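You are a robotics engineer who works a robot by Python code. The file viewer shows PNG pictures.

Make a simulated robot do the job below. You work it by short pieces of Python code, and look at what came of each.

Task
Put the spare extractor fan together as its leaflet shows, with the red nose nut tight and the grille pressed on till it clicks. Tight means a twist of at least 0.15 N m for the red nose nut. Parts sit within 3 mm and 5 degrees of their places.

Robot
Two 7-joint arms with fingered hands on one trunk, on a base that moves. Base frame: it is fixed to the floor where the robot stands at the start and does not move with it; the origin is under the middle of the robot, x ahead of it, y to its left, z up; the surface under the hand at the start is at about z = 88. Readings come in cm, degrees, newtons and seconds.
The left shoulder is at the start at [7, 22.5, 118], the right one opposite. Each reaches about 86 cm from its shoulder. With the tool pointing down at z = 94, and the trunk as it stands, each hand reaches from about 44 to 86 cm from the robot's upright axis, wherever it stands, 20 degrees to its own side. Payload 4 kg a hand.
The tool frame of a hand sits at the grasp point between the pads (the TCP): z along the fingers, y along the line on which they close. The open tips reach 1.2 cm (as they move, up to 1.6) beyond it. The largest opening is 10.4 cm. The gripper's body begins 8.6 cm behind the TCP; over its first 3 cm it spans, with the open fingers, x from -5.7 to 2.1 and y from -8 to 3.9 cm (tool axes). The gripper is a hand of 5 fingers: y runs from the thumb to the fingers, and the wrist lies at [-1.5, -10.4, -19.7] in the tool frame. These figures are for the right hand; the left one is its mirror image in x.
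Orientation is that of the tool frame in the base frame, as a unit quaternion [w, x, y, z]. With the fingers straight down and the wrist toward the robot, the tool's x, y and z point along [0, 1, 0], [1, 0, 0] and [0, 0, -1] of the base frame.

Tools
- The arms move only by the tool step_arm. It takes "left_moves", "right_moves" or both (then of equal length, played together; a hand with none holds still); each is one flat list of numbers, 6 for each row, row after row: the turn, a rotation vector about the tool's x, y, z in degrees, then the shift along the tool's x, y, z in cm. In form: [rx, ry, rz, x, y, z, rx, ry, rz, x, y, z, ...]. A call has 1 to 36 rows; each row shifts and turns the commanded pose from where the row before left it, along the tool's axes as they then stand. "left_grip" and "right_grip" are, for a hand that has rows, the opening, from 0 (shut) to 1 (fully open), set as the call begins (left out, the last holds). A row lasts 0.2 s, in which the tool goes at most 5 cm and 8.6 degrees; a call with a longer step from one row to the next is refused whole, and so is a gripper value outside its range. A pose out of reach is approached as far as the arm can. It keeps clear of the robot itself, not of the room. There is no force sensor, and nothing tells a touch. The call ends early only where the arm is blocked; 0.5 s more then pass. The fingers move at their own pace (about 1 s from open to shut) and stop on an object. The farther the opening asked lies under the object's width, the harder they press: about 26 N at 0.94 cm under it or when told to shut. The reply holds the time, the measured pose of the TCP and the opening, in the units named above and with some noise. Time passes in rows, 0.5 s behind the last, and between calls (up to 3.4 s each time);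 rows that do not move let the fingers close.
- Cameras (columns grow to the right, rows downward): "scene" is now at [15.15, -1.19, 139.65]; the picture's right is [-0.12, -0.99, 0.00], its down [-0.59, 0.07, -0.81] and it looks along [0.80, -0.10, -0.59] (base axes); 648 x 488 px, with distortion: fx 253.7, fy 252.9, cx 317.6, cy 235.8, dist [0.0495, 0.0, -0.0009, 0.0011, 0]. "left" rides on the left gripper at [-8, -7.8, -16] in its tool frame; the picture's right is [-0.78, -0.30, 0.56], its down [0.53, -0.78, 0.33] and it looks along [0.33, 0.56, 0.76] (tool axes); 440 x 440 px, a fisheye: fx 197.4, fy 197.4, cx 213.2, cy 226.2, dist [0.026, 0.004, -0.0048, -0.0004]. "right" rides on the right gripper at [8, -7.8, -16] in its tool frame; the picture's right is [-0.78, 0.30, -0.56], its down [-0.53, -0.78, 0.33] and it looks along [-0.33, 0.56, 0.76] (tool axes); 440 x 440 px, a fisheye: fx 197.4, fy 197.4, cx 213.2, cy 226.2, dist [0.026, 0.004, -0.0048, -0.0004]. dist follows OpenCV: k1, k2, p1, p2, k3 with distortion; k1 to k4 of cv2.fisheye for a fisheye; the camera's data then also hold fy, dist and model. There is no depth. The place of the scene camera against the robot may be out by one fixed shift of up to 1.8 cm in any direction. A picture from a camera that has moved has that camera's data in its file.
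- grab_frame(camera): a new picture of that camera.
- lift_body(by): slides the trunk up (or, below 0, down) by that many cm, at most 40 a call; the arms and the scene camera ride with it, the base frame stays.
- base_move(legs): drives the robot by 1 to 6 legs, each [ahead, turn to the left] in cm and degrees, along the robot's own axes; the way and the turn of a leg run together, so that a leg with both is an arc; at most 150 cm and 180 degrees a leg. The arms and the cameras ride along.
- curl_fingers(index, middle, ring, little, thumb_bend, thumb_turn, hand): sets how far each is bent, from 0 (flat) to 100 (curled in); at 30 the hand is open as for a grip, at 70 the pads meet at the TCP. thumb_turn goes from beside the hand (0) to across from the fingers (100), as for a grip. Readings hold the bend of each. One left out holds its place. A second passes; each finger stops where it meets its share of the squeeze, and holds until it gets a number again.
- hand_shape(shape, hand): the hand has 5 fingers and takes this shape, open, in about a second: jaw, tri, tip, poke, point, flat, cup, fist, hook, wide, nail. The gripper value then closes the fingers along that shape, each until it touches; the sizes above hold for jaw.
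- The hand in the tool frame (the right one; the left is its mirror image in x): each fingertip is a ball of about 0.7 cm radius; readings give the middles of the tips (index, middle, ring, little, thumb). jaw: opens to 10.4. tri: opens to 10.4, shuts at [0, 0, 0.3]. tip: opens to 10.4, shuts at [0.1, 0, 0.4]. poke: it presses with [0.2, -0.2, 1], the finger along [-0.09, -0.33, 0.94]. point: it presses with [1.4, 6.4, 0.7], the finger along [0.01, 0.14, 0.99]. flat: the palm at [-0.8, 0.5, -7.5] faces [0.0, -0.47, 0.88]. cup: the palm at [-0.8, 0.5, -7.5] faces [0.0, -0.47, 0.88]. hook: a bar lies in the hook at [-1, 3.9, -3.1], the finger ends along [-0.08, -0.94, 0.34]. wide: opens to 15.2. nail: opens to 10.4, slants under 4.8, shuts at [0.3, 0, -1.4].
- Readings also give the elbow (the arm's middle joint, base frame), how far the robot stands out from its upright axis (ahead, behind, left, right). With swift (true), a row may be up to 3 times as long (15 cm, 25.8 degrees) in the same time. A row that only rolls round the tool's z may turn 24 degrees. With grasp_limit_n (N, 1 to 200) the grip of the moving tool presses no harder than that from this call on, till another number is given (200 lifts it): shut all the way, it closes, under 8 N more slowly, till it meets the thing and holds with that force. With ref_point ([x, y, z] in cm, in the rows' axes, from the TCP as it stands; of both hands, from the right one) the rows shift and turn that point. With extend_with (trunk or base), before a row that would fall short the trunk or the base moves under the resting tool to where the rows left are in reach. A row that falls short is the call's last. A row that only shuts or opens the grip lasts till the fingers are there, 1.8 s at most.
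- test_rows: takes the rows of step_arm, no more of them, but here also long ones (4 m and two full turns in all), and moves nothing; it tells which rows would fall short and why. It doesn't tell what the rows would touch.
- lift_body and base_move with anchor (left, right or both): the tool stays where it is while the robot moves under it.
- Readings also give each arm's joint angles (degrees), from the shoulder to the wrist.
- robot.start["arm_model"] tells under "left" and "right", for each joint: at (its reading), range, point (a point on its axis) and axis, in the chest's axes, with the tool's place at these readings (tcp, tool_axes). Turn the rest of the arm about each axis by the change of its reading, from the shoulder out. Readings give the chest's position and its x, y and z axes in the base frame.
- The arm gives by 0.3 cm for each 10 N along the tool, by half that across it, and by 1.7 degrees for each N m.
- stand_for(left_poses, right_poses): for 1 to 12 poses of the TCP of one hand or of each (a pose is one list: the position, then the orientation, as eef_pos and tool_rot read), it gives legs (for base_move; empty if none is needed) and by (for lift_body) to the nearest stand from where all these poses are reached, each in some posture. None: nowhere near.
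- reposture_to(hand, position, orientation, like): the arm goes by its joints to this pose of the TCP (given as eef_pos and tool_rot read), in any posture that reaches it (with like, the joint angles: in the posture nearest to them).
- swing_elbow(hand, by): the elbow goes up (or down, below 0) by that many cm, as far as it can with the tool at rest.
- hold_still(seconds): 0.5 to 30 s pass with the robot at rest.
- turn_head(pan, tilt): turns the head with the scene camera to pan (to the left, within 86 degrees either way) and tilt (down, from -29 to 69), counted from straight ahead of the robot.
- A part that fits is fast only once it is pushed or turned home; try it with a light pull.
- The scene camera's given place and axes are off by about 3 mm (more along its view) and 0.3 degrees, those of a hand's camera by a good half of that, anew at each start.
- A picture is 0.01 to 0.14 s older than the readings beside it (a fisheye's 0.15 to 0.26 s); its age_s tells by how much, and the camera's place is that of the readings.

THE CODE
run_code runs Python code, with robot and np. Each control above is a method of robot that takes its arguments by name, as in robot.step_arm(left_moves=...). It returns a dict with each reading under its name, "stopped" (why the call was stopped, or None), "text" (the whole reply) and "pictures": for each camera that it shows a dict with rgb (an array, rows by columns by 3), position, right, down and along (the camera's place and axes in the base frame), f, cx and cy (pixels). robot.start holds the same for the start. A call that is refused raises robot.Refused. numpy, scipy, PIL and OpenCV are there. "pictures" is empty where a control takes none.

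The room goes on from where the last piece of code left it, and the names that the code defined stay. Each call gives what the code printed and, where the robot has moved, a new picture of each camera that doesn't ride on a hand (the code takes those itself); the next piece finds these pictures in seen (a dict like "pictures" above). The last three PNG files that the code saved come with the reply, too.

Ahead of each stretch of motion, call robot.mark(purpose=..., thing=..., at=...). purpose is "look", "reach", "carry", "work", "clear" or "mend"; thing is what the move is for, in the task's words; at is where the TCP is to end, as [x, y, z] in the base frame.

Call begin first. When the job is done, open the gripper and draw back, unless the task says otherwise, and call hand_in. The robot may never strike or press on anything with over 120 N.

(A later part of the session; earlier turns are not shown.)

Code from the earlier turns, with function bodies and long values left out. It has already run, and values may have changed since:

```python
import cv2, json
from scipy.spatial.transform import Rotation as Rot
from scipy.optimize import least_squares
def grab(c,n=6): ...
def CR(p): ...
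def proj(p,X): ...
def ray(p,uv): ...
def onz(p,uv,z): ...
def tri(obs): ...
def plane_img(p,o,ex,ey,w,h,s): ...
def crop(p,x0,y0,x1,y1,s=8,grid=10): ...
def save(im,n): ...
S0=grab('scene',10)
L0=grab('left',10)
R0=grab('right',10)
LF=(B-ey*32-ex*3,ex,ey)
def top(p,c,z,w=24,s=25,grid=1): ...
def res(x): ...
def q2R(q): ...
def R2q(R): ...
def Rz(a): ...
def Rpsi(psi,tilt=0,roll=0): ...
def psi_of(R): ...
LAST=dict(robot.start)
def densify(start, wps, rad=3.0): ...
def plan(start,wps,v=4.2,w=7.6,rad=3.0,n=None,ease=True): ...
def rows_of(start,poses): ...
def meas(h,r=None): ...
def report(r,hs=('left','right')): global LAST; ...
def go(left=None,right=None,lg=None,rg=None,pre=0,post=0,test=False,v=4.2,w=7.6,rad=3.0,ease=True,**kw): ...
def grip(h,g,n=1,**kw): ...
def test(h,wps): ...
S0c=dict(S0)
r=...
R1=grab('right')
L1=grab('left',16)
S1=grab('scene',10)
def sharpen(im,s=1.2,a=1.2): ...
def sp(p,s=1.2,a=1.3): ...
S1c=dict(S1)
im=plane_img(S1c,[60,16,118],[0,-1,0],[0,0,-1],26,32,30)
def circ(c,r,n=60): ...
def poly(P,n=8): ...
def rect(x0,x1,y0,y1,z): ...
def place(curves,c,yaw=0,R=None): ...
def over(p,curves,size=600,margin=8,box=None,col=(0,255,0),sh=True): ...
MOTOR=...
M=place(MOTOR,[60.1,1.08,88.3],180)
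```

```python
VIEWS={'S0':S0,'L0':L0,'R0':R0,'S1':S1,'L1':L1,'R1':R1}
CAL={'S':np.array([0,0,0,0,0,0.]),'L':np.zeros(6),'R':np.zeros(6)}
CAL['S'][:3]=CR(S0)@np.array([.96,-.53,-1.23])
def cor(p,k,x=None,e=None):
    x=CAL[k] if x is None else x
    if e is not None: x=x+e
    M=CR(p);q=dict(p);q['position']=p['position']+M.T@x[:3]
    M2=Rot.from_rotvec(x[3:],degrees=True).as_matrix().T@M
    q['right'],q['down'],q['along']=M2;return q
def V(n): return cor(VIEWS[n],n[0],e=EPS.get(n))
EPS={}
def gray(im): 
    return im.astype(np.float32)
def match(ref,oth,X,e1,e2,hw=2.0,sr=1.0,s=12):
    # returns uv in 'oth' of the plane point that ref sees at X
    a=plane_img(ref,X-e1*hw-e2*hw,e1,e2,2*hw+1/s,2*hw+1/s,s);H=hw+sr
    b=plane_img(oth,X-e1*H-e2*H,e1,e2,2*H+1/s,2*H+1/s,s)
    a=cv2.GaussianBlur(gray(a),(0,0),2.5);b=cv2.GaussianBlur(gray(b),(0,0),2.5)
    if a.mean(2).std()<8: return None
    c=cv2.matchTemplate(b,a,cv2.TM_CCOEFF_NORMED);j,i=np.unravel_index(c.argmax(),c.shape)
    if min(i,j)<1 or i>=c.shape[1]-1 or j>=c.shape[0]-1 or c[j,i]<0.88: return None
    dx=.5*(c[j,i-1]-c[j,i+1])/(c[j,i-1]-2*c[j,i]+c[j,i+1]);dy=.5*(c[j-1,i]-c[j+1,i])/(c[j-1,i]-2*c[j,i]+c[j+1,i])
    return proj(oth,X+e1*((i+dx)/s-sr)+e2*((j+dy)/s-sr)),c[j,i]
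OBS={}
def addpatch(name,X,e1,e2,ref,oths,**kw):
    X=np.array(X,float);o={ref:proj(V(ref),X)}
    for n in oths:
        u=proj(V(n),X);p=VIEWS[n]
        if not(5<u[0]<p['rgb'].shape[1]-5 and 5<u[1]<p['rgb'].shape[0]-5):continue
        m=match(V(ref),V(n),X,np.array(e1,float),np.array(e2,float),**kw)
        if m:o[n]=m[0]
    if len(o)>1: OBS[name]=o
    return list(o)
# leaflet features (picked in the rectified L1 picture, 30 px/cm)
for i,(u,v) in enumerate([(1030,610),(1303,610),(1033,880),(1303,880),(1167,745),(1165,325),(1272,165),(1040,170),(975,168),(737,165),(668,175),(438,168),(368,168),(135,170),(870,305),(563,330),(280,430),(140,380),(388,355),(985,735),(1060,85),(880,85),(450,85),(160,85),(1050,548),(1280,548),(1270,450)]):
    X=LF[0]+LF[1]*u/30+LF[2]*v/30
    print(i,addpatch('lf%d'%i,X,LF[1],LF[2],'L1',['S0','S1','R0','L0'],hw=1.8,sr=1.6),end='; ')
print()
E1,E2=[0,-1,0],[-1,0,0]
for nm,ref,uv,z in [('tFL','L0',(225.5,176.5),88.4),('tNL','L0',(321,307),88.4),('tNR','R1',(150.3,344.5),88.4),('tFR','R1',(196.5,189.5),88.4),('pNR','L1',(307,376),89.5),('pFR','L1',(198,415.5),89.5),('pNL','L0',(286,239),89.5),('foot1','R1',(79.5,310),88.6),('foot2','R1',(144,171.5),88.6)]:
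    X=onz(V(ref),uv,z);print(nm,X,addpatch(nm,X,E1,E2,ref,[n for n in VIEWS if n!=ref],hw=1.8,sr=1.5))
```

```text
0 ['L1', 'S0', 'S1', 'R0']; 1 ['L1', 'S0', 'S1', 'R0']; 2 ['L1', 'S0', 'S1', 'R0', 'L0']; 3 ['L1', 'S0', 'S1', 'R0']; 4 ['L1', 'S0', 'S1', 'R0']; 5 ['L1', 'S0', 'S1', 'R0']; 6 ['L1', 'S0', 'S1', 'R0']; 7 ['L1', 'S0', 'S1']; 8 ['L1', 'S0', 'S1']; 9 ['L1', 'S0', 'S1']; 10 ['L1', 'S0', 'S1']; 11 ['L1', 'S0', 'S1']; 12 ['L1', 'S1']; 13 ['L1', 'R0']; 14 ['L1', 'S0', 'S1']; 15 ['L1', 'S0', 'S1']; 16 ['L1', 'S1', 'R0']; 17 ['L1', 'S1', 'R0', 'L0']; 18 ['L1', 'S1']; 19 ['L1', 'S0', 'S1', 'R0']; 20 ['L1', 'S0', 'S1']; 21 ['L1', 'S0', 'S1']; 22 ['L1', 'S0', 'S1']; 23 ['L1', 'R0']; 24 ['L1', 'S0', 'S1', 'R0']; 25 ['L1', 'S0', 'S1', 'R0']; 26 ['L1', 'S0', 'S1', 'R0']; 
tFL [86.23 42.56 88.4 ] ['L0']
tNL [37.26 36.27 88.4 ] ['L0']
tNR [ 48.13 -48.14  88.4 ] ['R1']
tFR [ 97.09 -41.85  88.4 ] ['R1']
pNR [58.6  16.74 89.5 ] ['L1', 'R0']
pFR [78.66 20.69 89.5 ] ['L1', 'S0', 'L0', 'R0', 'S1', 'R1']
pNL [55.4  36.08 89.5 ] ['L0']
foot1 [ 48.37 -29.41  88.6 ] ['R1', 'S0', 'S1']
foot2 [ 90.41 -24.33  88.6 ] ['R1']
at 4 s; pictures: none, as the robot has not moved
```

```python
def match(ref,oth,X,e1,e2,hw=2.0,sr=1.0,s=12,thr=0.85):
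    a=plane_img(ref,X-e1*hw-e2*hw,e1,e2,2*hw+1/s,2*hw+1/s,s);H=hw+sr
    b=plane_img(oth,X-e1*H-e2*H,e1,e2,2*H+1/s,2*H+1/s,s)
    a=cv2.GaussianBlur(gray(a),(0,0),3);b=cv2.GaussianBlur(gray(b),(0,0),3)
    if a.std((0,1)).max()<4: return None
    c=cv2.matchTemplate(b,a,cv2.TM_CCOEFF_NORMED);j,i=np.unravel_index(c.argmax(),c.shape)
    if min(i,j)<1 or i>=c.shape[1]-1 or j>=c.shape[0]-1 or c[j,i]<thr: return None
    dx=.5*(c[j,i-1]-c[j,i+1])/(c[j,i-1]-2*c[j,i]+c[j,i+1]);dy=.5*(c[j-1,i]-c[j+1,i])/(c[j-1,i]-2*c[j,i]+c[j+1,i])
    return proj(oth,X+e1*((i+dx)/s-sr)+e2*((j+dy)/s-sr)),c[j,i]
for nm,ref,uv,z in [('tFL','L0',(225.5,176.5),88.4),('tNL','L0',(321,307),88.4),('tNR','R1',(150.3,344.5),88.4),('tFR','R1',(196.5,189.5),88.4),('pNR','L1',(307,376),89.5),('pNL','L0',(286,239),89.5)]:
    X=onz(V(ref),uv,z);print(nm,X,addpatch(nm,X,E1,E2,ref,[n for n in VIEWS if n!=ref],hw=1.8,sr=1.8))
OBS['tip']={'S0':(284.2,273.7),'S1':(284.0,273.8),'L0':(383,137.3),'L1':(242.3,268.8)}
OBS['key']={'S0':(286.1,298.6),'S1':(286.1,298.1),'L1':(274.8,265.6),'R0':(94.7,263.7),'L0':(389.3,157.5)}
OBS['imp']={'S0':(251.1,237.9),'L1':(166.1,370.5),'R0':(116.7,159.2),'R1':(40.7,123.7)}
OBS['nut']={'S0':(287.7,335.6),'L1':(336.1,227.9)}
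# background features
def virt(p,fwd,f=220,W=520):
    fwd=np.array(fwd,float);fwd/=np.linalg.norm(fwd);r=np.cross(fwd,[0,0,1]);r/=np.linalg.norm(r);d=np.cross(fwd,r)
    u,v=np.meshgrid(np.arange(W)-W/2,np.arange(W)-W/2);D=fwd+u[...,None]/f*r+v[...,None]/f*d
    m=proj(p,p['position']+D*100).astype(np.float32);m[(D@CR(p)[2])<0.3]=-10
    return cv2.remap(p['rgb'],m[...,0],m[...,1],cv2.INTER_CUBIC),m
sift=cv2.SIFT_create(contrastThreshold=0.015)
FE={}
def feats(n):
    im,m=virt(V(n),[1,0,-.4],330,800);g=cv2.GaussianBlur(cv2.cvtColor(im,cv2.COLOR_RGB2GRAY),(0,0),1.6 if n[0]=='S' else .8)
    k,d=sift.detectAndCompute(g,None);xy=np.array([q.pt for q in k],np.float32)
    uv=np.stack([cv2.remap(m[...,i],xy[:,:1].copy(),xy[:,1:].copy(),cv2.INTER_LINEAR)[:,0] for i in(0,1)],1);FE[n]=(uv,d)
def pairs(a,b,tol=4):
    for n in(a,b):
        if n not in FE:feats(n)
    c=0;pa,pb=V(a),V(b)
    for m,m2 in cv2.BFMatcher().knnMatch(FE[a][1],FE[b][1],k=2):
        if m.distance<.7*m2.distance:
            ua,ub=FE[a][0][m.queryIdx],FE[b][0][m.trainIdx]
            X,e=tri([(pa,ua),(pb,ub)])
            if np.abs(e).max()<tol and 95<X[0]<600:
                OBS['bg%s%s%d'%(a,b,c)]={a:ua,b:ub};c+=1
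    return c
for a,b in [('S1','L0'),('S1','R0'),('S1','R1'),('L0','R0'),('R0','R1'),('L0','R1')]: print(a,b,pairs(a,b))
from scipy.sparse import lil_matrix
PTS={}
TOOLOBS=[]
def BA(verbose=True):
    vs=list(VIEWS);ks=['S','L','R'];names=[n for n in OBS if len(OBS[n])>1]
    X0=np.array([tri([(V(v),np.array(u,float)) for v,u in OBS[n].items()])[0] for n in names])
    x0=np.concatenate([np.concatenate([CAL[k] for k in ks]),np.concatenate([EPS.get(v,np.zeros(6)) for v in vs]),X0.ravel()])
    o=18+6*len(vs)
    by={v:([i for i,n in enumerate(names) if v in OBS[n]],np.array([OBS[n][v] for n in names if v in OBS[n]],float).reshape(-1,2)) for v in vs}
    sg=np.array([1.2]*3+[.3]*3+([.2]*3+[.2]*3)*2);se=np.concatenate([[.04]*3+[.07]*3 for v in vs])
    def f(x):
        r=[];X=x[o:].reshape(-1,3)
        for j,v in enumerate(vs):
            k=ks.index(v[0]);p=cor(VIEWS[v],v[0],x[6*k:6*k+6],x[18+6*j:24+6*j])
            if len(by[v][0]):
                e=((proj(p,X[by[v][0]])-by[v][1])/.35);n=np.linalg.norm(e,axis=1,keepdims=True)+1e-9
                r.append((e/n*np.sqrt(4*np.log1p(n*n/4))).ravel())
        for v,Xw,uv,s_ in TOOLOBS:
            k=ks.index(v[0]);r.append((proj(cor(VIEWS[v],v[0],x[6*k:6*k+6]),Xw)-uv)/s_)
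        return np.concatenate(r+[x[:18]/sg,x[18:o]/se])
    m=len(f(x0));S=lil_matrix((m,len(x0)),dtype=int);row=0
    for j,v in enumerate(vs):
        k=ks.index(v[0])
        for i in by[v][0]:
            S[row:row+2,6*k:6*k+6]=1;S[row:row+2,18+6*j:24+6*j]=1;S[row:row+2,o+3*i:o+3*i+3]=1;row+=2
    for t in TOOLOBS: S[row:row+2,:18]=1;row+=2
    for i in range(o):S[row+i,i]=1
    from scipy.optimize._numdiff import approx_derivative,group_columns
    S=S.tocsr();g=group_columns(S);x=x0.copy();lam=1e-4
    for it in range(25):
        r=f(x);J=approx_derivative(f,x,method='2-point',abs_step=1e-4,sparsity=(S,g));H=(J.T@J).toarray();gr=J.T@r
        for t in range(8):
            dx=-np.linalg.solve(H+lam*np.diag(np.diag(H))+1e-9*np.eye(len(x)),gr)
            if (f(x+dx)**2).sum()<(r**2).sum(): x=x+dx;lam/=5;break
            lam*=8
        if np.abs(dx[:o]).max()<5e-4:break
    sd=np.sqrt(np.diag(np.linalg.inv(H+1e-9*np.eye(len(x)))))
    for i,k in enumerate(ks):
        CAL[k]=x[6*i:6*i+6]
        if verbose:print(k,CAL[k],'+-',sd[6*i:6*i+6])
    for j,v in enumerate(vs):EPS[v]=x[18+6*j:24+6*j]
    for i,n in enumerate(names):PTS[n]=x[o+3*i:o+3*i+3]
    if verbose:
        for v in vs:
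            if len(by[v][0]):print(v,len(by[v][0]),'med err %.2f'%np.median(np.linalg.norm(proj(V(v),x[o:].reshape(-1,3)[by[v][0]])-by[v][1],axis=1)),EPS[v])
BA()
for n in PTS:
    if n[:2] not in('bg','lf'):print(n,PTS[n],{v:np.round(proj(V(v),PTS[n])-u,1).tolist() for v,u in OBS[n].items()})
def tips(h,r=None):
    r=r or LAST;p,R=meas(h,r);return p+np.array(r[h+'_fingertips'])@R.T
def balls(p,C,rad=.7):
    out=[]
    for c in C:
        d=c-p['position'];d/=np.linalg.norm(d);a=np.cross(d,[.3,.2,1]);a/=np.linalg.norm(a);b=np.cross(d,a);t=np.linspace(0,2*np.pi,40)[:,None]
        out.append(c+rad*(np.cos(t)*a+np.sin(t)*b))
    return out
save(np.hstack([over(V(n),balls(V(n),tips('left')[[0,1,4]]),700,12) for n in('L1','S1')]),'a')
```

```text
tFL [86.23 42.56 88.4 ] ['L0']
tNL [37.26 36.27 88.4 ] ['L0']
tNR [ 48.13 -48.14  88.4 ] ['R1']
tFR [ 97.09 -41.85  88.4 ] ['R1']
pNR [58.6  16.74 89.5 ] ['L1', 'R0', 'S1']
pNL [55.4  36.08 89.5 ] ['L0']
S1 L0 34
S1 R0 20
S1 R1 18
L0 R0 17
R0 R1 79
L0 R1 10
S [ 0.37  0.14  1.19 -0.16 -0.01 -0.4 ] +- [0.12 0.15 0.18 0.1  0.12 0.11]
L [ 0.06  0.21 -0.05 -0.12  0.12 -0.11] +- [0.12 0.1  0.13 0.1  0.1  0.11]
R [ 0.09  0.11 -0.1  -0.03 -0.09  0.04] +- [0.13 0.1  0.13 0.1  0.1  0.1 ]
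S0 27 med err 0.07 [-0.   -0.    0.01 -0.01  0.   -0.03]
L0 66 med err 0.17 [ 0.01  0.    0.   -0.01  0.02 -0.03]
R0 135 med err 0.10 [ 0.01 -0.02 -0.01 -0.03  0.01 -0.02]
S1 102 med err 0.09 [ 0.  0. -0.  0. -0.  0.]
L1 33 med err 0.06 [-0.    0.01 -0.01 -0.   -0.    0.02]
R1 110 med err 0.12 [-0.01  0.02  0.01  0.03 -0.02  0.02]
pNR [58.6  17.08 89.33] {'L1': [0.1, 0.1], 'R0': [0.4, 0.3], 'S1': [-0.2, -0.1]}
pFR [78.41 20.88 89.66] {'L1': [-0.1, -0.1], 'S0': [0.2, 0.2], 'L0': [0.2, 0.4], 'R0': [-0.4, -0.5], 'S1': [0.1, 0.1], 'R1': [-0.2, -0.8]}
foot1 [ 48.18 -29.5   89.22] {'R1': [0.2, 0.4], 'S0': [-0.1, 0.0], 'S1': [-0.2, -0.1]}
tip [59.68  1.1  95.79] {'S0': [-0.3, 0.6], 'S1': [-0.2, 0.2], 'L0': [0.7, -1.2], 'L1': [-0.2, -0.0]}
key [57.    1.   90.22] {'S0': [-0.1, 0.1], 'S1': [-0.1, 0.3], 'L1': [-0.1, -0.1], 'R0': [-0.1, 0.0], 'L0': [-0.2, -0.4]}
imp [81.52 11.41 91.12] {'S0': [0.1, 0.1], 'L1': [0.0, 0.0], 'R0': [0.0, -0.1], 'R1': [-0.1, -0.1]}
nut [47.08  0.75 90.4 ] {'S0': [0.1, -0.1], 'L1': [0.1, 0.0]}
at 4 s; pictures: a.png
```

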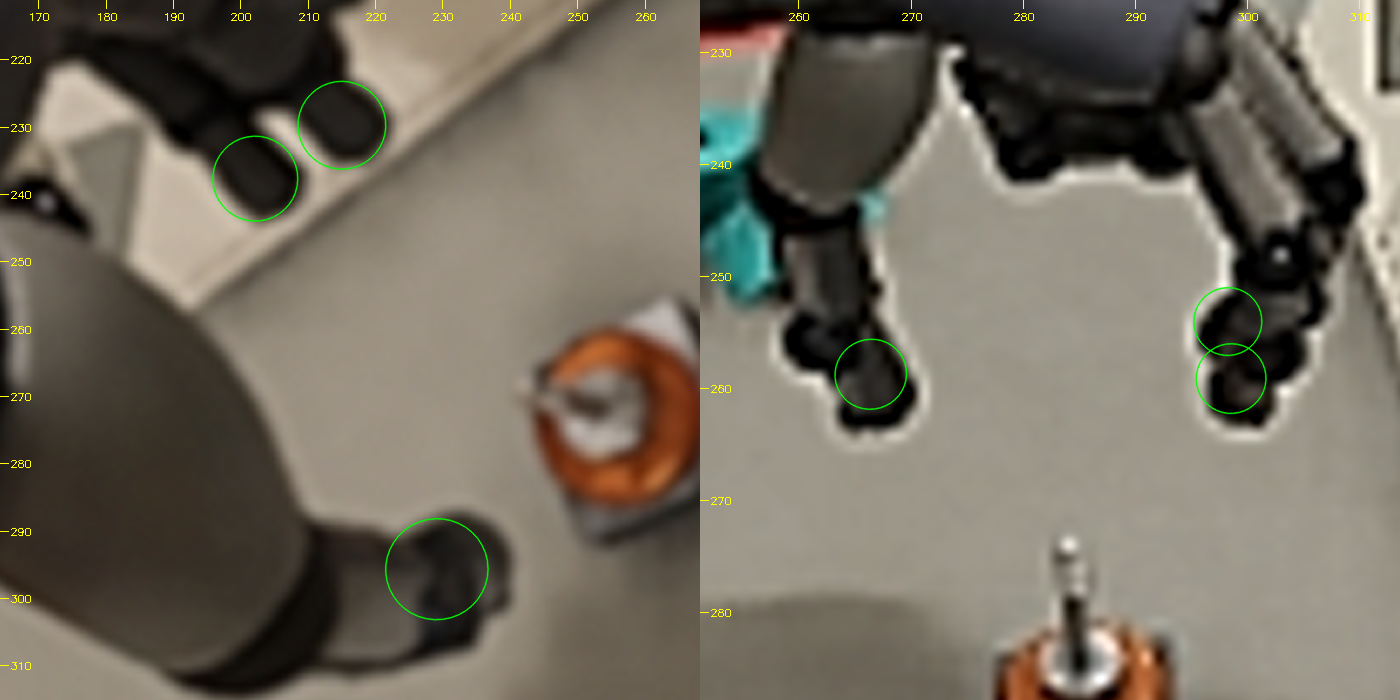

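```python
MOTOR=[rect(-2,2,-2,2,0),rect(-2,2,-2,2,1.8),rect(2,3.4,-.6,.6,1.8),circ([0,0,2.9],1.8),circ([0,0,3.8],.85),poly([[0,0,3.8],[0,0,7.4]])]
M=place(MOTOR,[59.72,1.08,88.4],181.5)
save(np.hstack([over(V(p),M,520) for p in ('L1','S1','R0')]),'a')
HOUS=[rect(-10,10,-10,10,0),circ([0,0,0],5),circ([0,0,6.9],5),circ([0,0,6.9],5.4),circ([0,0,5.6],7.3),rect(-2.3,2.3,-2.3,2.3,1.2)]
pc=(PTS['pNR']+PTS['pFR'])/2;d=PTS['pFR']-PTS['pNR'];yaw=np.degrees(np.arctan2(d[1],d[0]));print(yaw,np.linalg.norm(d))
HC=pc+Rz(yaw)@[0,10,0];HC[2]=89.5;print(HC)
H=place(HOUS,HC,yaw)
save(np.hstack([over(V(p),H,560,2) for p in ('L0','S0','R0')]),'b')
```

```text
10.869307453452274 20.17031595708689
[66.62 28.8  89.5 ]
at 4 s; pictures: a.png, b.png
```

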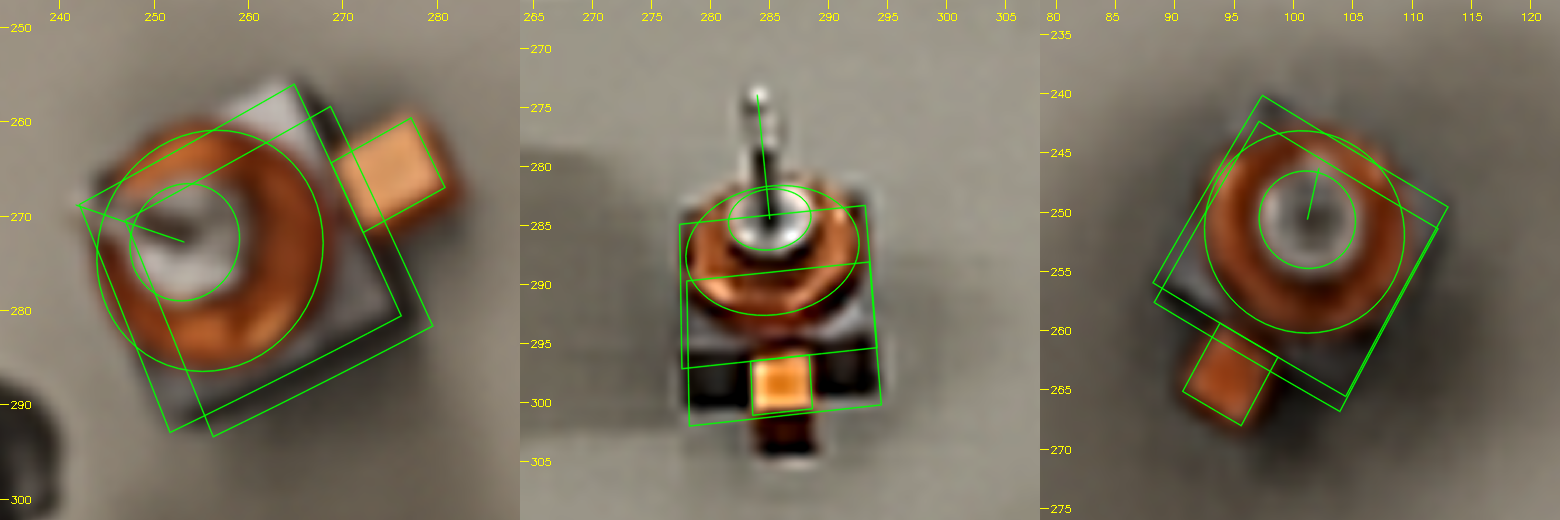

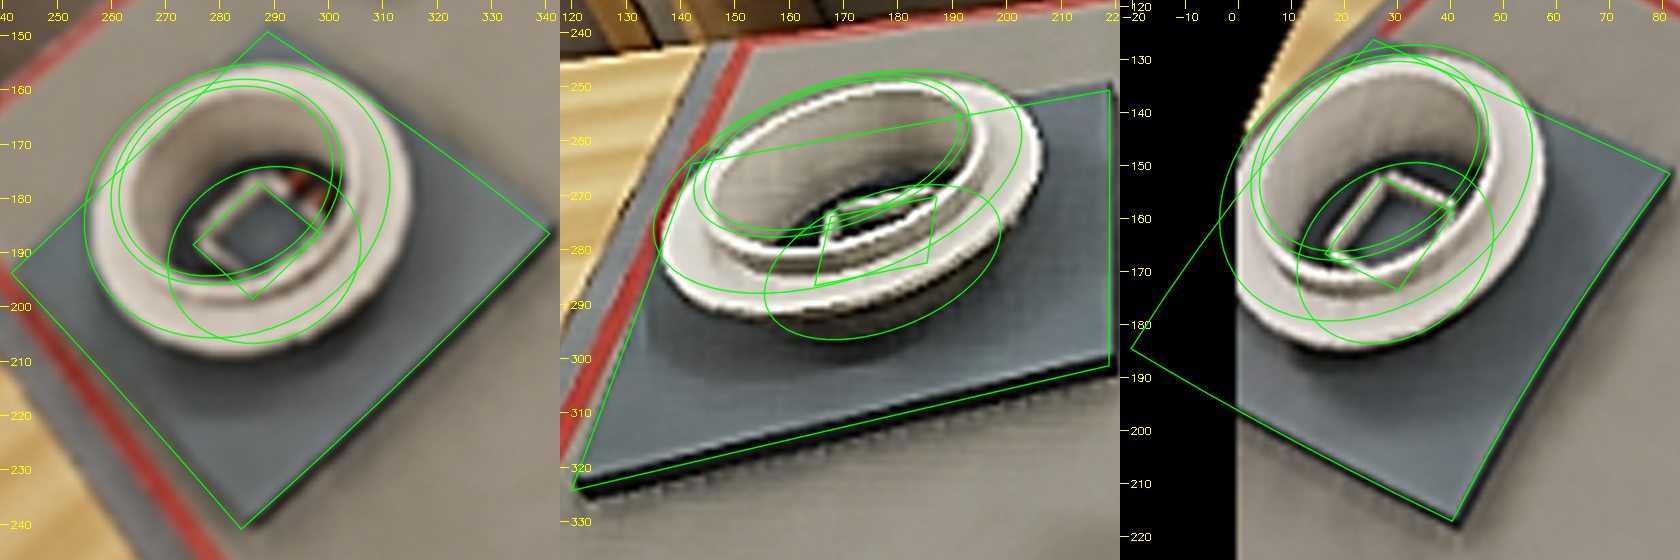

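```python
from scipy.ndimage import map_coordinates
def edges(p,curve,sr=3,pol=0,chan=None,minmag=6):
    # curve: Nx3; returns idx, pixel, normal of strongest edge along the image normal
    u=proj(p,curve);t=np.gradient(u,axis=0);t/=np.linalg.norm(t,axis=1,keepdims=True)+1e-9;n=np.stack([t[:,1],-t[:,0]],1)
    im=p['rgb'].astype(float); g=im.mean(2) if chan is None else im@np.array(chan,float)
    s=np.arange(-sr-.5,sr+.51,.1);Q=u[:,None]+s[None,:,None]*n[:,None]
    I=sum(map_coordinates(g,[Q[...,1]+k*t[:,None,1],Q[...,0]+k*t[:,None,0]],order=3,mode='nearest') for k in(-.7,0,.7))/3
    G=(I[:,10:]-I[:,:-10]);ss=s[5:-5];G=np.abs(G) if pol==0 else G*pol
    j=G.argmax(1);ok=(j>0)&(j<len(ss)-1)&(G.max(1)>minmag)&(u[:,0]>3)&(u[:,1]>3)&(u[:,0]<g.shape[1]-3)&(u[:,1]<g.shape[0]-3)
    return np.where(ok)[0],(u+ss[j][:,None]*n)[ok],n[ok]
def arc(c,r,a0=0,a1=360,n=None):
    t=np.radians(np.linspace(a0,a1,n or max(int(abs(a1-a0)/5),5)));return np.array(c,float)+np.stack([r*np.cos(t),r*np.sin(t),0*t],1)
def line(a,b,n=20): return np.linspace(np.array(a,float),np.array(b,float),n)
def fit(model,x0,srs=(3,2,1.5,1.2),sig=None,verbose=True):
    # model(x)-> list of (view, curve, pol[,chan])
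    x=np.array(x0,float);x0=x.copy()
    for sr in srs:
        E=[edges(m[0],m[1],sr,m[2],m[3] if len(m)>3 else None) for m in model(x)]
        def f(y):
            r=[((proj(m[0],m[1][e[0]])-e[1])*e[2]).sum(1) for m,e in zip(model(y),E) if len(e[0])]
            return np.concatenate(r+[(y-x0)/(np.array(sig) if sig is not None else 100)*.3])
        s=least_squares(f,x,loss='cauchy',f_scale=.35);x=s.x
    if verbose:print('fit',np.round(x,2).tolist(),'n',len(s.fun),'med %.2f'%np.median(np.abs(s.fun)))
    return x
def show(model,x,size=560,margin=4):
    M=model(x);vs=[]
    for m in M:
        if not any(m[0] is v for v in vs):vs.append(m[0])
    return np.hstack([over(v,[m[1] for m in M if m[0] is v],size,margin) for v in vs])
vv={n:V(n) for n in VIEWS}
def mh(x):
    cx,cy,yaw,zp,hp,zf,rf,zr,ri=x;o=[];c=np.array([cx,cy,0]);Q=Rz(yaw)
    for n in('L0','S0','R0'):
        p=vv[n];az=np.degrees(np.arctan2(cy-p['position'][1],cx-p['position'][0]))
        o.append((p,arc([cx,cy,zf],rf,az+50,az+310) if n!='R0' else arc([cx,cy,zf],rf,az+150,az+310),-1))
        o.append((p,arc([cx,cy,zr],ri,az-60,az+60),1));o.append((p,arc([cx,cy,zr],ri,az+130,az+230),1))
        o.append((p,arc([cx,cy,zp],ri,az-45,az+45),1))
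        if n!='R0':o.append((p,line(c+Q@[-hp,9,zp],c+Q@[-hp,-9,zp]),-1))
        else:o.append((p,line(c+Q@[-hp,-1,zp],c+Q@[-hp,-9,zp]),-1))
        o.append((p,line(c+Q@[hp,-9,zp],c+Q@[hp,-5,zp],8),1))
        o.append((p,line(c+Q@[-9,-hp,zp],c+Q@[9,-hp,zp]),1 if n=='L0' else -1))
    return o
xh=fit(mh,[66.8,28.5,10.8,89.9,10,94.9,7.5,96.2,5.1])
save(show(mh,xh),'a')
```

```text
Traceback (most recent call last):
  File "code13", line 44, in <module>
    xh=fit(mh,[66.8,28.5,10.8,89.9,10,94.9,7.5,96.2,5.1])
  File "code13", line 23, in fit
    s=least_squares(f,x,loss='cauchy',f_scale=.35);x=s.x
  File "code13", line 21, in f
    r=[((proj(m[0],m[1][e[0]])-e[1])*e[2]).sum(1) for m,e in zip(model(y),E) if len(e[0])]
                   ~~~~^^^^^^
IndexError: index 19 is out of bounds for axis 0 with size 19
at 4 s; pictures: none, as the robot has not moved
```

```python
def arc(c,r,a0=0,a1=360,n=None):
    t=np.radians(np.linspace(a0,a1,n or max(int(round(abs(a1-a0)/5+.01)),5)));return np.array(c,float)+np.stack([r*np.cos(t),r*np.sin(t),0*t],1)
mh0=mh
def mh(x): return [(m[0],m[1],0) for m in mh0(x)]
xh=fit(mh,[66.8,28.5,10.8,89.9,10,94.9,7.5,96.2,5.1],srs=(2,1.5,1.2,1.2))
save(show(mh,xh),'a')
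```

```text
fit [66.49, 28.44, 11.28, 90.36, 10.02, 94.16, 7.68, 95.69, 5.14] n 435 med 0.19
at 4 s; pictures: a.png
```

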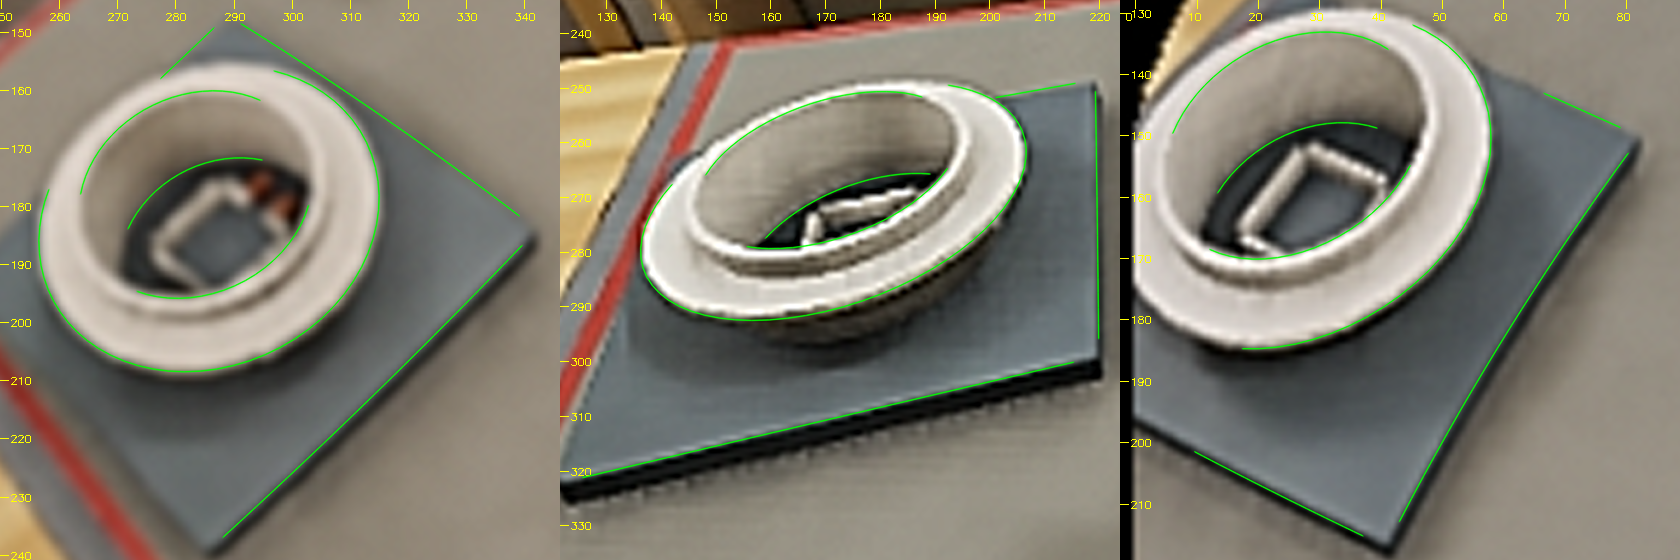

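```python
robot.mark(purpose='reach',thing='motor',at=[59.8,1.08,93.7])
r=robot.hand_shape(shape='tip',hand='left');report(r,['left']);print(r['left_fingertips'])
r=go(left=[((59.8,1.1,93.7),Rpsi(-88))],lg=0.22,v=1.8);print(r['left_fingertips'])
def snap(n,k=6):
    VIEWS[n]=grab({'S':'scene','L':'left','R':'right'}[n[0]],k);return V(n)
l=snap('L2');s=snap('S2')
M=place(MOTOR,[59.72,1.08,88.4],181.5)
save(np.hstack([over(p,M[1:]+balls(p,tips('left')[[0,4]]),700,14) for p in (l,s)]),'a')
```

```text
t 5.1 stopped None base [0.08, 0.01, 0.2] chest [-0.02, -0.06, 117.86]
left [ 60.04   1.08 100.99] psi -87.9 err [ 0.04 -0.02 -0.01] rot err [0.11 0.   0.06] open 9.1 bend [32.0, 92.0, 95.0, 96.0, 35.0, 98.0] 
   q [71.3, 13.2, -47.8, 68.0, 82.3, -88.4, -42.2] elbow [38.22, 28.87, 108.61]
[[-0.1, 5.71, 0.32], [0.87, -0.4, -4.51], [2.55, -0.74, -5.51], [3.7, -0.75, -6.22], [-0.02, -5.85, 0.09]]
t 7.1 stopped None base [0.08, 0.01, 0.2] chest [-0.03, -0.06, 117.86]
left [59.84  1.08 93.7 ] psi -87.9 err [ 0.04 -0.02  0.  ] rot err [0.11 0.   0.06] open 2.55 bend [68.0, 93.0, 95.0, 97.0, 59.0, 100.0] 
   q [64.0, 14.0, -49.3, 68.5, 79.3, -83.0, -46.2] elbow [36.56, 29.04, 104.98]
[[-0.09, 1.14, 0.17], [0.76, -0.41, -4.8], [2.48, -0.68, -5.6], [3.6, -0.79, -6.22], [-0.03, -1.67, 0.19]]
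at 7 s; pictures: scene, a.png
```

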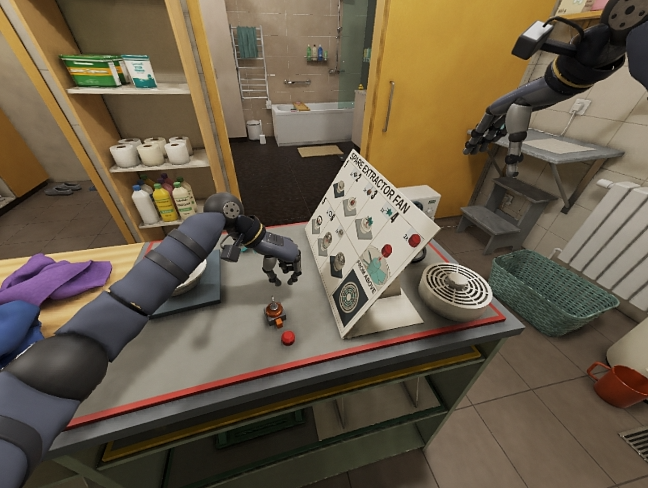

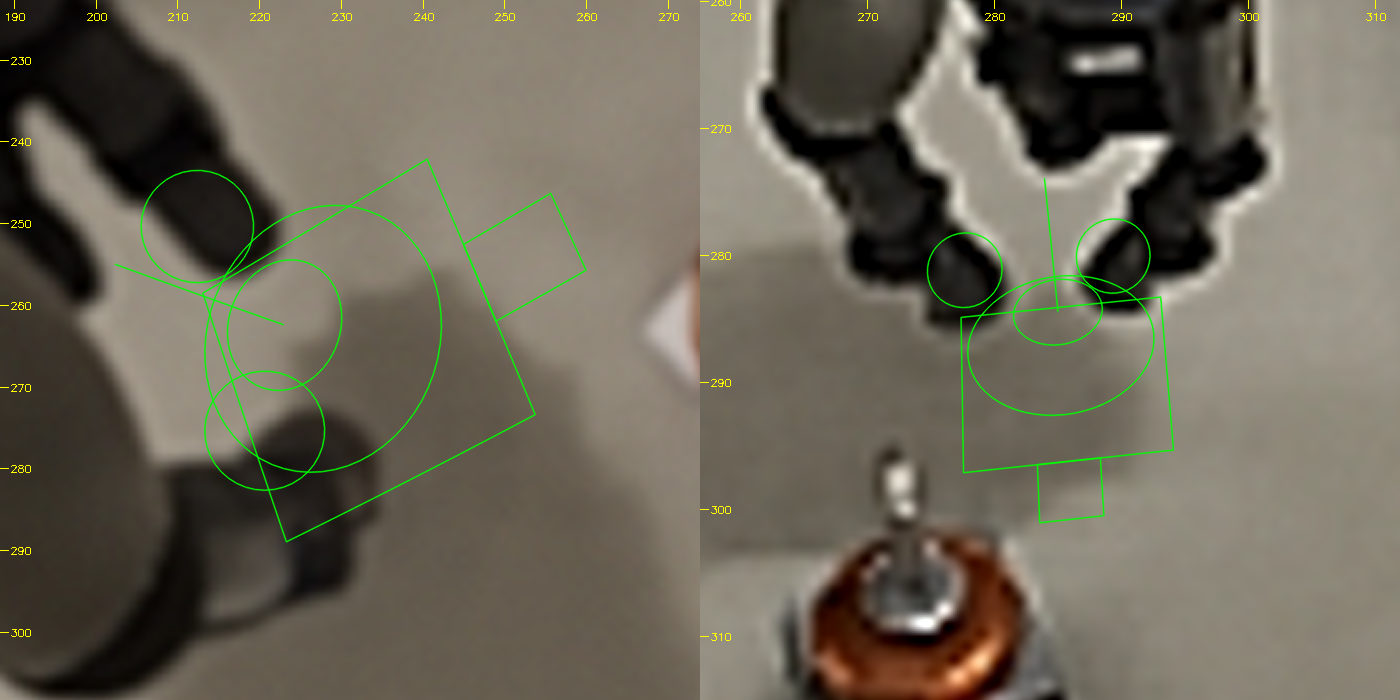

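```python
print(LAST['left_fingertips'])
save(crop(sp(l),150,190,330,330,7,10),'a');save(crop(s,250,235,315,350,10,5),'b')
r1=snap('R2');save(crop(r1,0,110,90,260,7,10),'c')
```

```text
[[-0.09, 1.14, 0.17], [0.76, -0.41, -4.8], [2.48, -0.68, -5.6], [3.6, -0.79, -6.22], [-0.03, -1.67, 0.19]]
at 7 s; pictures: a.png, b.png, c.png
```

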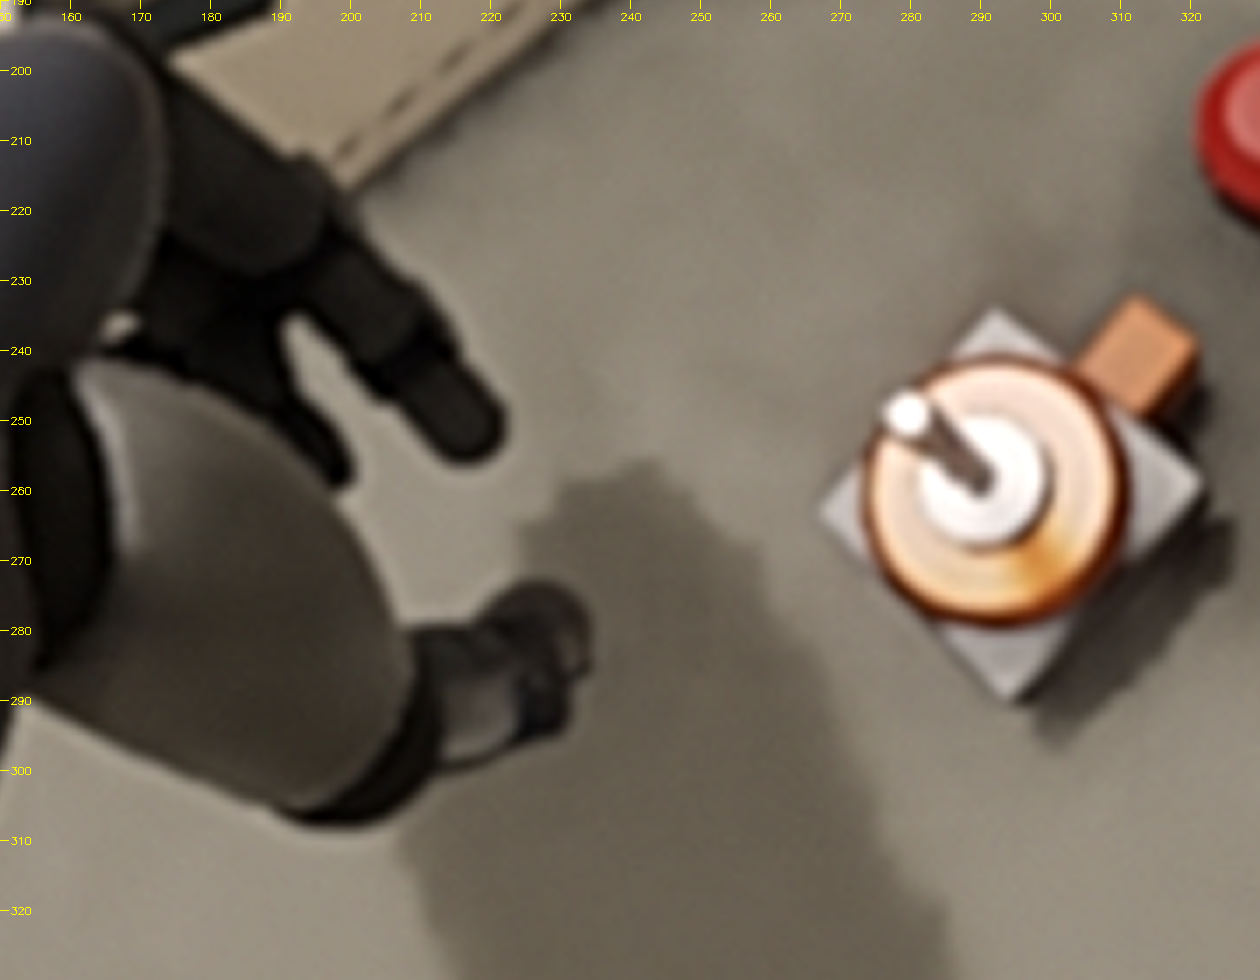

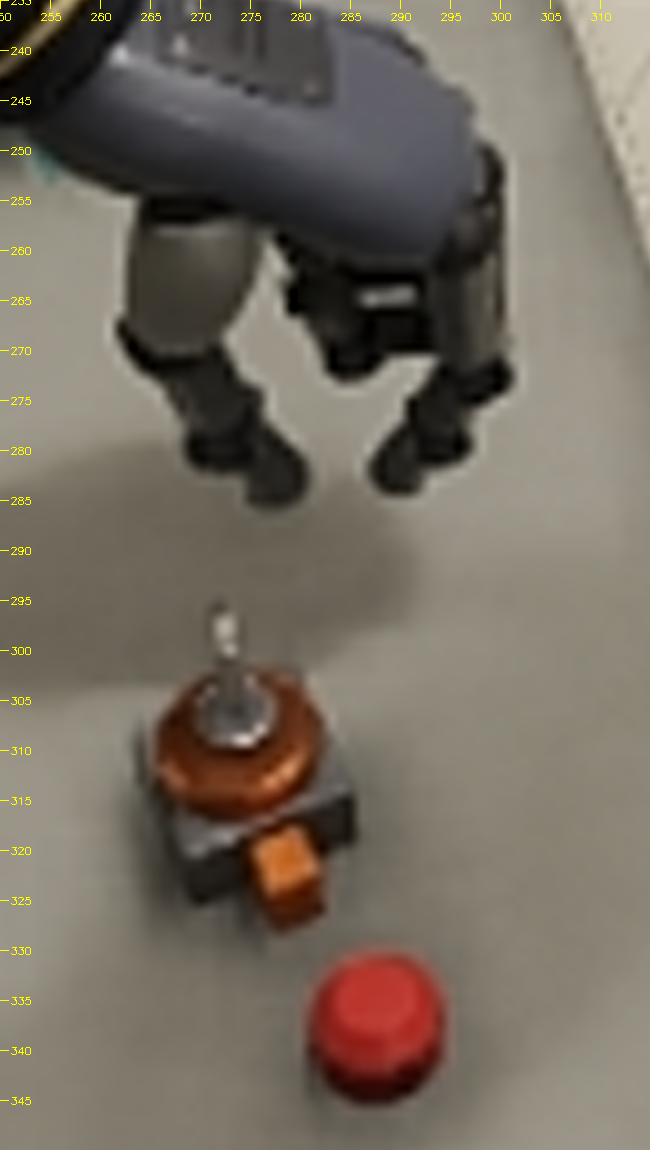

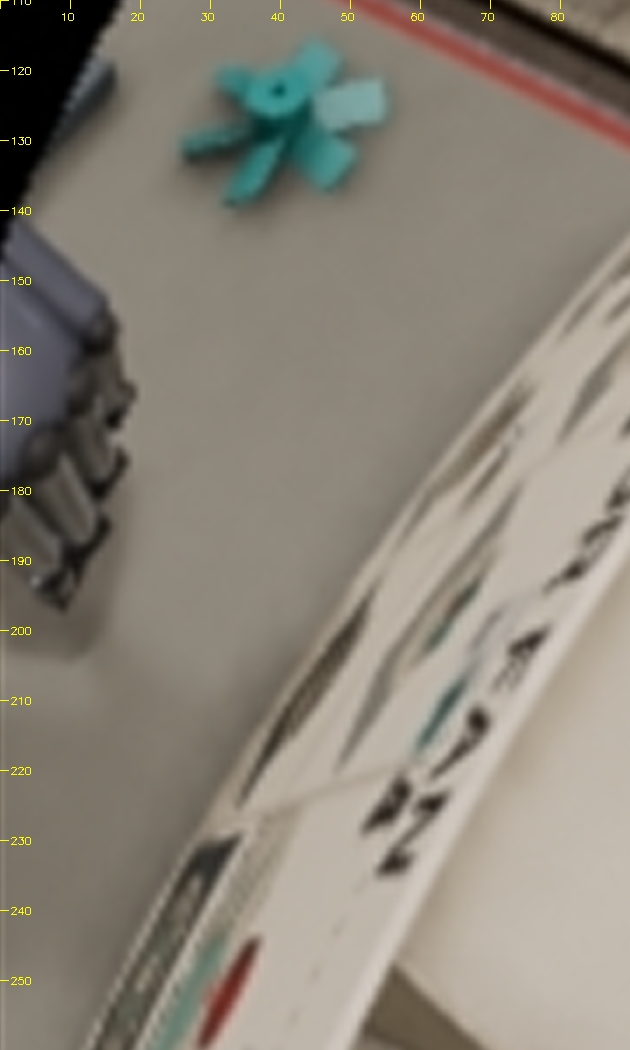

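```python
p,R=meas('left')
def intool(X,h='left'):
    p,R=meas(h);return R.T@(X-p)
for nm,a,b in [('knuckle',(197,257),(285,270.7)),('index',(216.5,250.5),(289.6,281.7)),('thumb',(227,280),(277.5,282.7))]:
    X,e=tri([(l,a),(s,b)]);print(nm,intool(X),e)
print('tip',tri([(l,(279.3,248.8)),(s,(272.3,296.3))]))
print('collar',tri([(l,(290.3,258.7)),(s,(273.5,306))]))
print('corner',tri([(l,(321.5,259)),(s,(268.3,320.3))]),tri([(l,(292,234)),(s,(285.3,314.3))]))
def mm(x,view=None):
    cx,cy,yaw,z,h=x;Q=Rz(yaw);c=np.array([cx,cy,z]);o=[]
    for a in range(4):
        Qa=Rz(yaw+90*a)
        o.append((l,line(c+Qa@[h,1.1,0],c+Qa@[h,1.75,0],5),0));o.append((l,line(c+Qa@[h,-1.75,0],c+Qa@[h,-1.1,0],5),0))
    return o
for z in (90.3,90.5):
    Cn=np.array([onz(l,u,z) for u in [(292,233.7),(322,259),(294,290.3),(266.7,263.3)]]);print(Cn.mean(0),[np.linalg.norm(Cn[i]-Cn[i-1]).round(2) for i in range(4)],[np.degrees(np.arctan2(*(Cn[i]-Cn[i-1])[1::-1])).round(1) for i in range(4)])
```

```text
knuckle [ 0.65  0.23 -2.14] [[-2.0, -0.4], [-0.3, 0.7]]
index [-0.27  1.16  0.63] [[-0.4, -0.1], [-0.1, 0.2]]
thumb [ 0.11 -1.9   1.11] [[-2.0, -0.9], [-0.5, 0.7]]
tip (array([53.44,  3.71, 95.44]), [[-1.1, -0.6], [-0.3, 0.3]])
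collar (array([53.41,  3.82, 92.17]), [[-1.6, -1.1], [-0.6, 0.5]])
corner (array([50.89,  4.97, 90.74]), [[-1.0, -0.8], [-0.5, 0.3]]) (array([52.27,  1.25, 90.41]), [[-0.6, -0.4], [-0.3, 0.2]])
[53.35  3.86 90.3 ] [np.float64(3.99), np.float64(4.05), np.float64(3.95), np.float64(4.0)] [np.float64(-158.1), np.float64(110.9), np.float64(21.2), np.float64(-68.7)]
[53.33  3.91 90.5 ] [np.float64(3.95), np.float64(4.0), np.float64(3.91), np.float64(3.96)] [np.float64(-158.1), np.float64(110.9), np.float64(21.2), np.float64(-68.7)]
at 7 s; pictures: none, as the robot has not moved
```

```python
robot.mark(purpose='mend',thing='motor',at=[53.4,3.85,94.9])
r=go(left=[((58,2,98.3),Rpsi(-88)),((53.4,3.85,98.3),Rpsi(-88)),((53.4,3.85,94.9),Rpsi(-88))],lg=0.3,v=1.6,rad=1.2);print(r['left_fingertips'])
l=snap('L3');s=snap('S3')
MOTOR=[rect(-2,2,-2,2,1.7),rect(2,3.4,-.6,.6,1.7),circ([0,0,2.7],1.8),circ([0,0,3.55],.85),poly([[0,0,3.55],[0,0,6.8]])]
M=place(MOTOR,[53.37,3.85,88.65],201.2)
p,R=meas('left')
save(np.hstack([over(q,M+balls(q,tips('left')[[0,4]]),700,14) for q in (l,s)]),'a')
```

```text
t 9.5 stopped None base [0.08, 0.01, 0.2] chest [-0.02, -0.05, 117.89]
left [53.46  3.74 94.83] psi -87.9 err [ 0.06 -0.11 -0.07] rot err [0.11 0.   0.06] open 3.23 bend [57.0, 93.0, 95.0, 96.0, 57.0, 100.0] 
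   q [58.7, 23.8, -48.2, 89.1, 81.0, -84.6, -36.3] elbow [34.08, 34.21, 103.11]
[[0.01, 2.31, 0.5], [0.94, -0.35, -4.61], [2.45, -0.81, -5.5], [3.6, -0.79, -6.22], [0.04, -2.31, 0.2]]
at 10 s; pictures: scene, a.png
```

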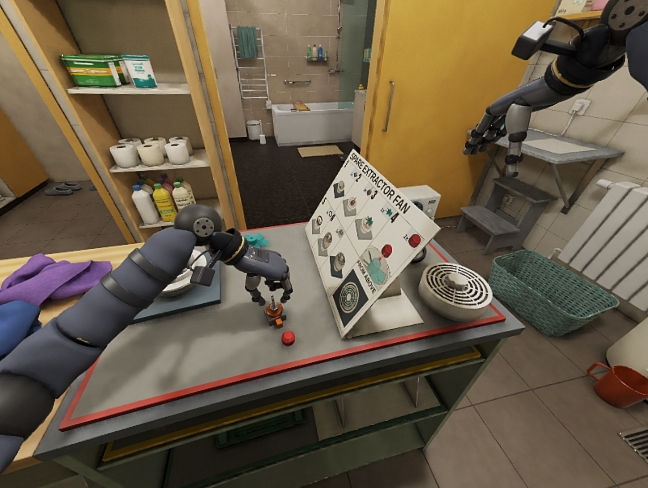

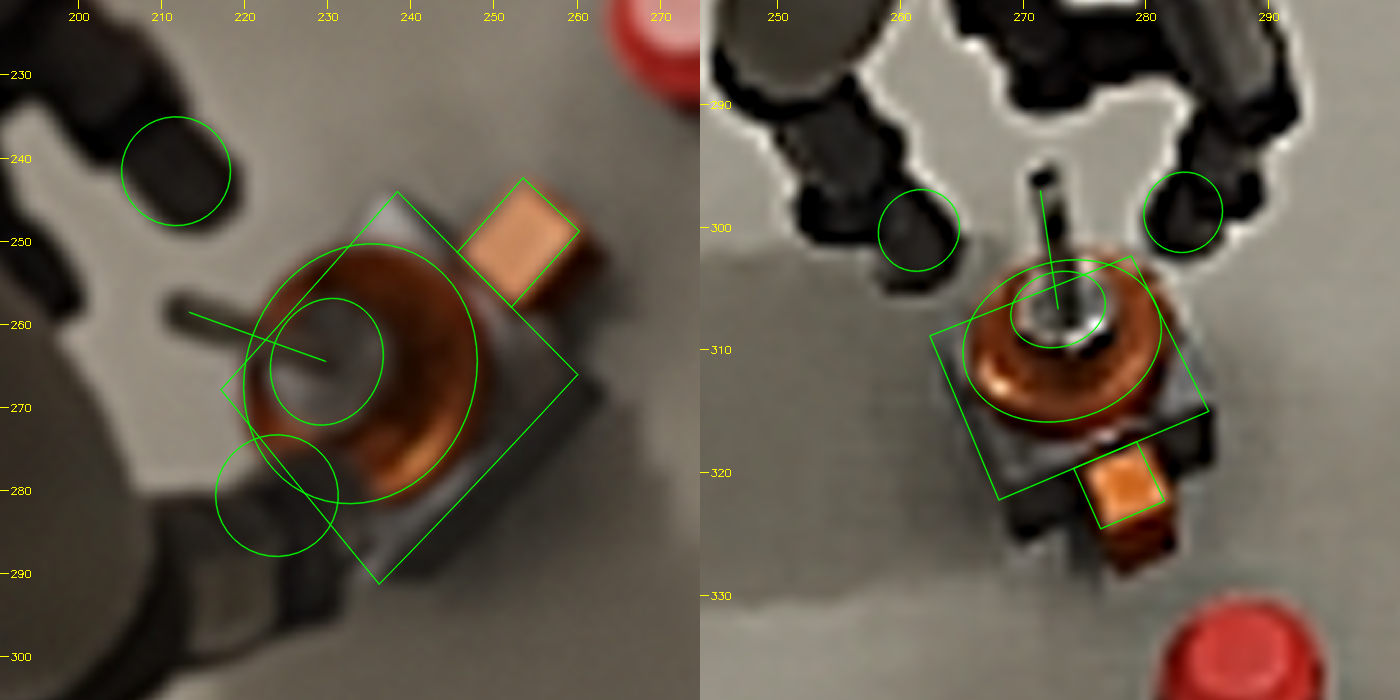

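```python
robot.mark(purpose='reach',thing='motor',at=[53.4,3.85,94.9])
r=grip('left',0,grasp_limit_n=7);print(r['left_fingertips'])
l=snap('L4');s=snap('S4')
save(np.hstack([over(q,M+balls(q,tips('left')[[0,4]]),700,14) for q in (l,s)]),'a')
```

```text
t 11.4 stopped None base [0.08, 0.01, 0.2] chest [-0.02, -0.06, 117.89]
left [53.45  3.72 94.82] psi -87.9 err [ 0.05 -0.13 -0.08] rot err [0.11 0.   0.06] open 0.22 bend [69.0, 96.0, 97.0, 99.0, 70.0, 100.0] 
   q [58.7, 23.7, -48.2, 89.1, 81.0, -84.5, -36.3] elbow [34.08, 34.21, 103.11]
[[-0.24, 0.78, 0.41], [0.89, -0.47, -5.15], [2.46, -0.64, -5.95], [3.6, -0.81, -6.51], [0.03, -0.83, 0.33]]
at 11 s; pictures: scene, a.png
```

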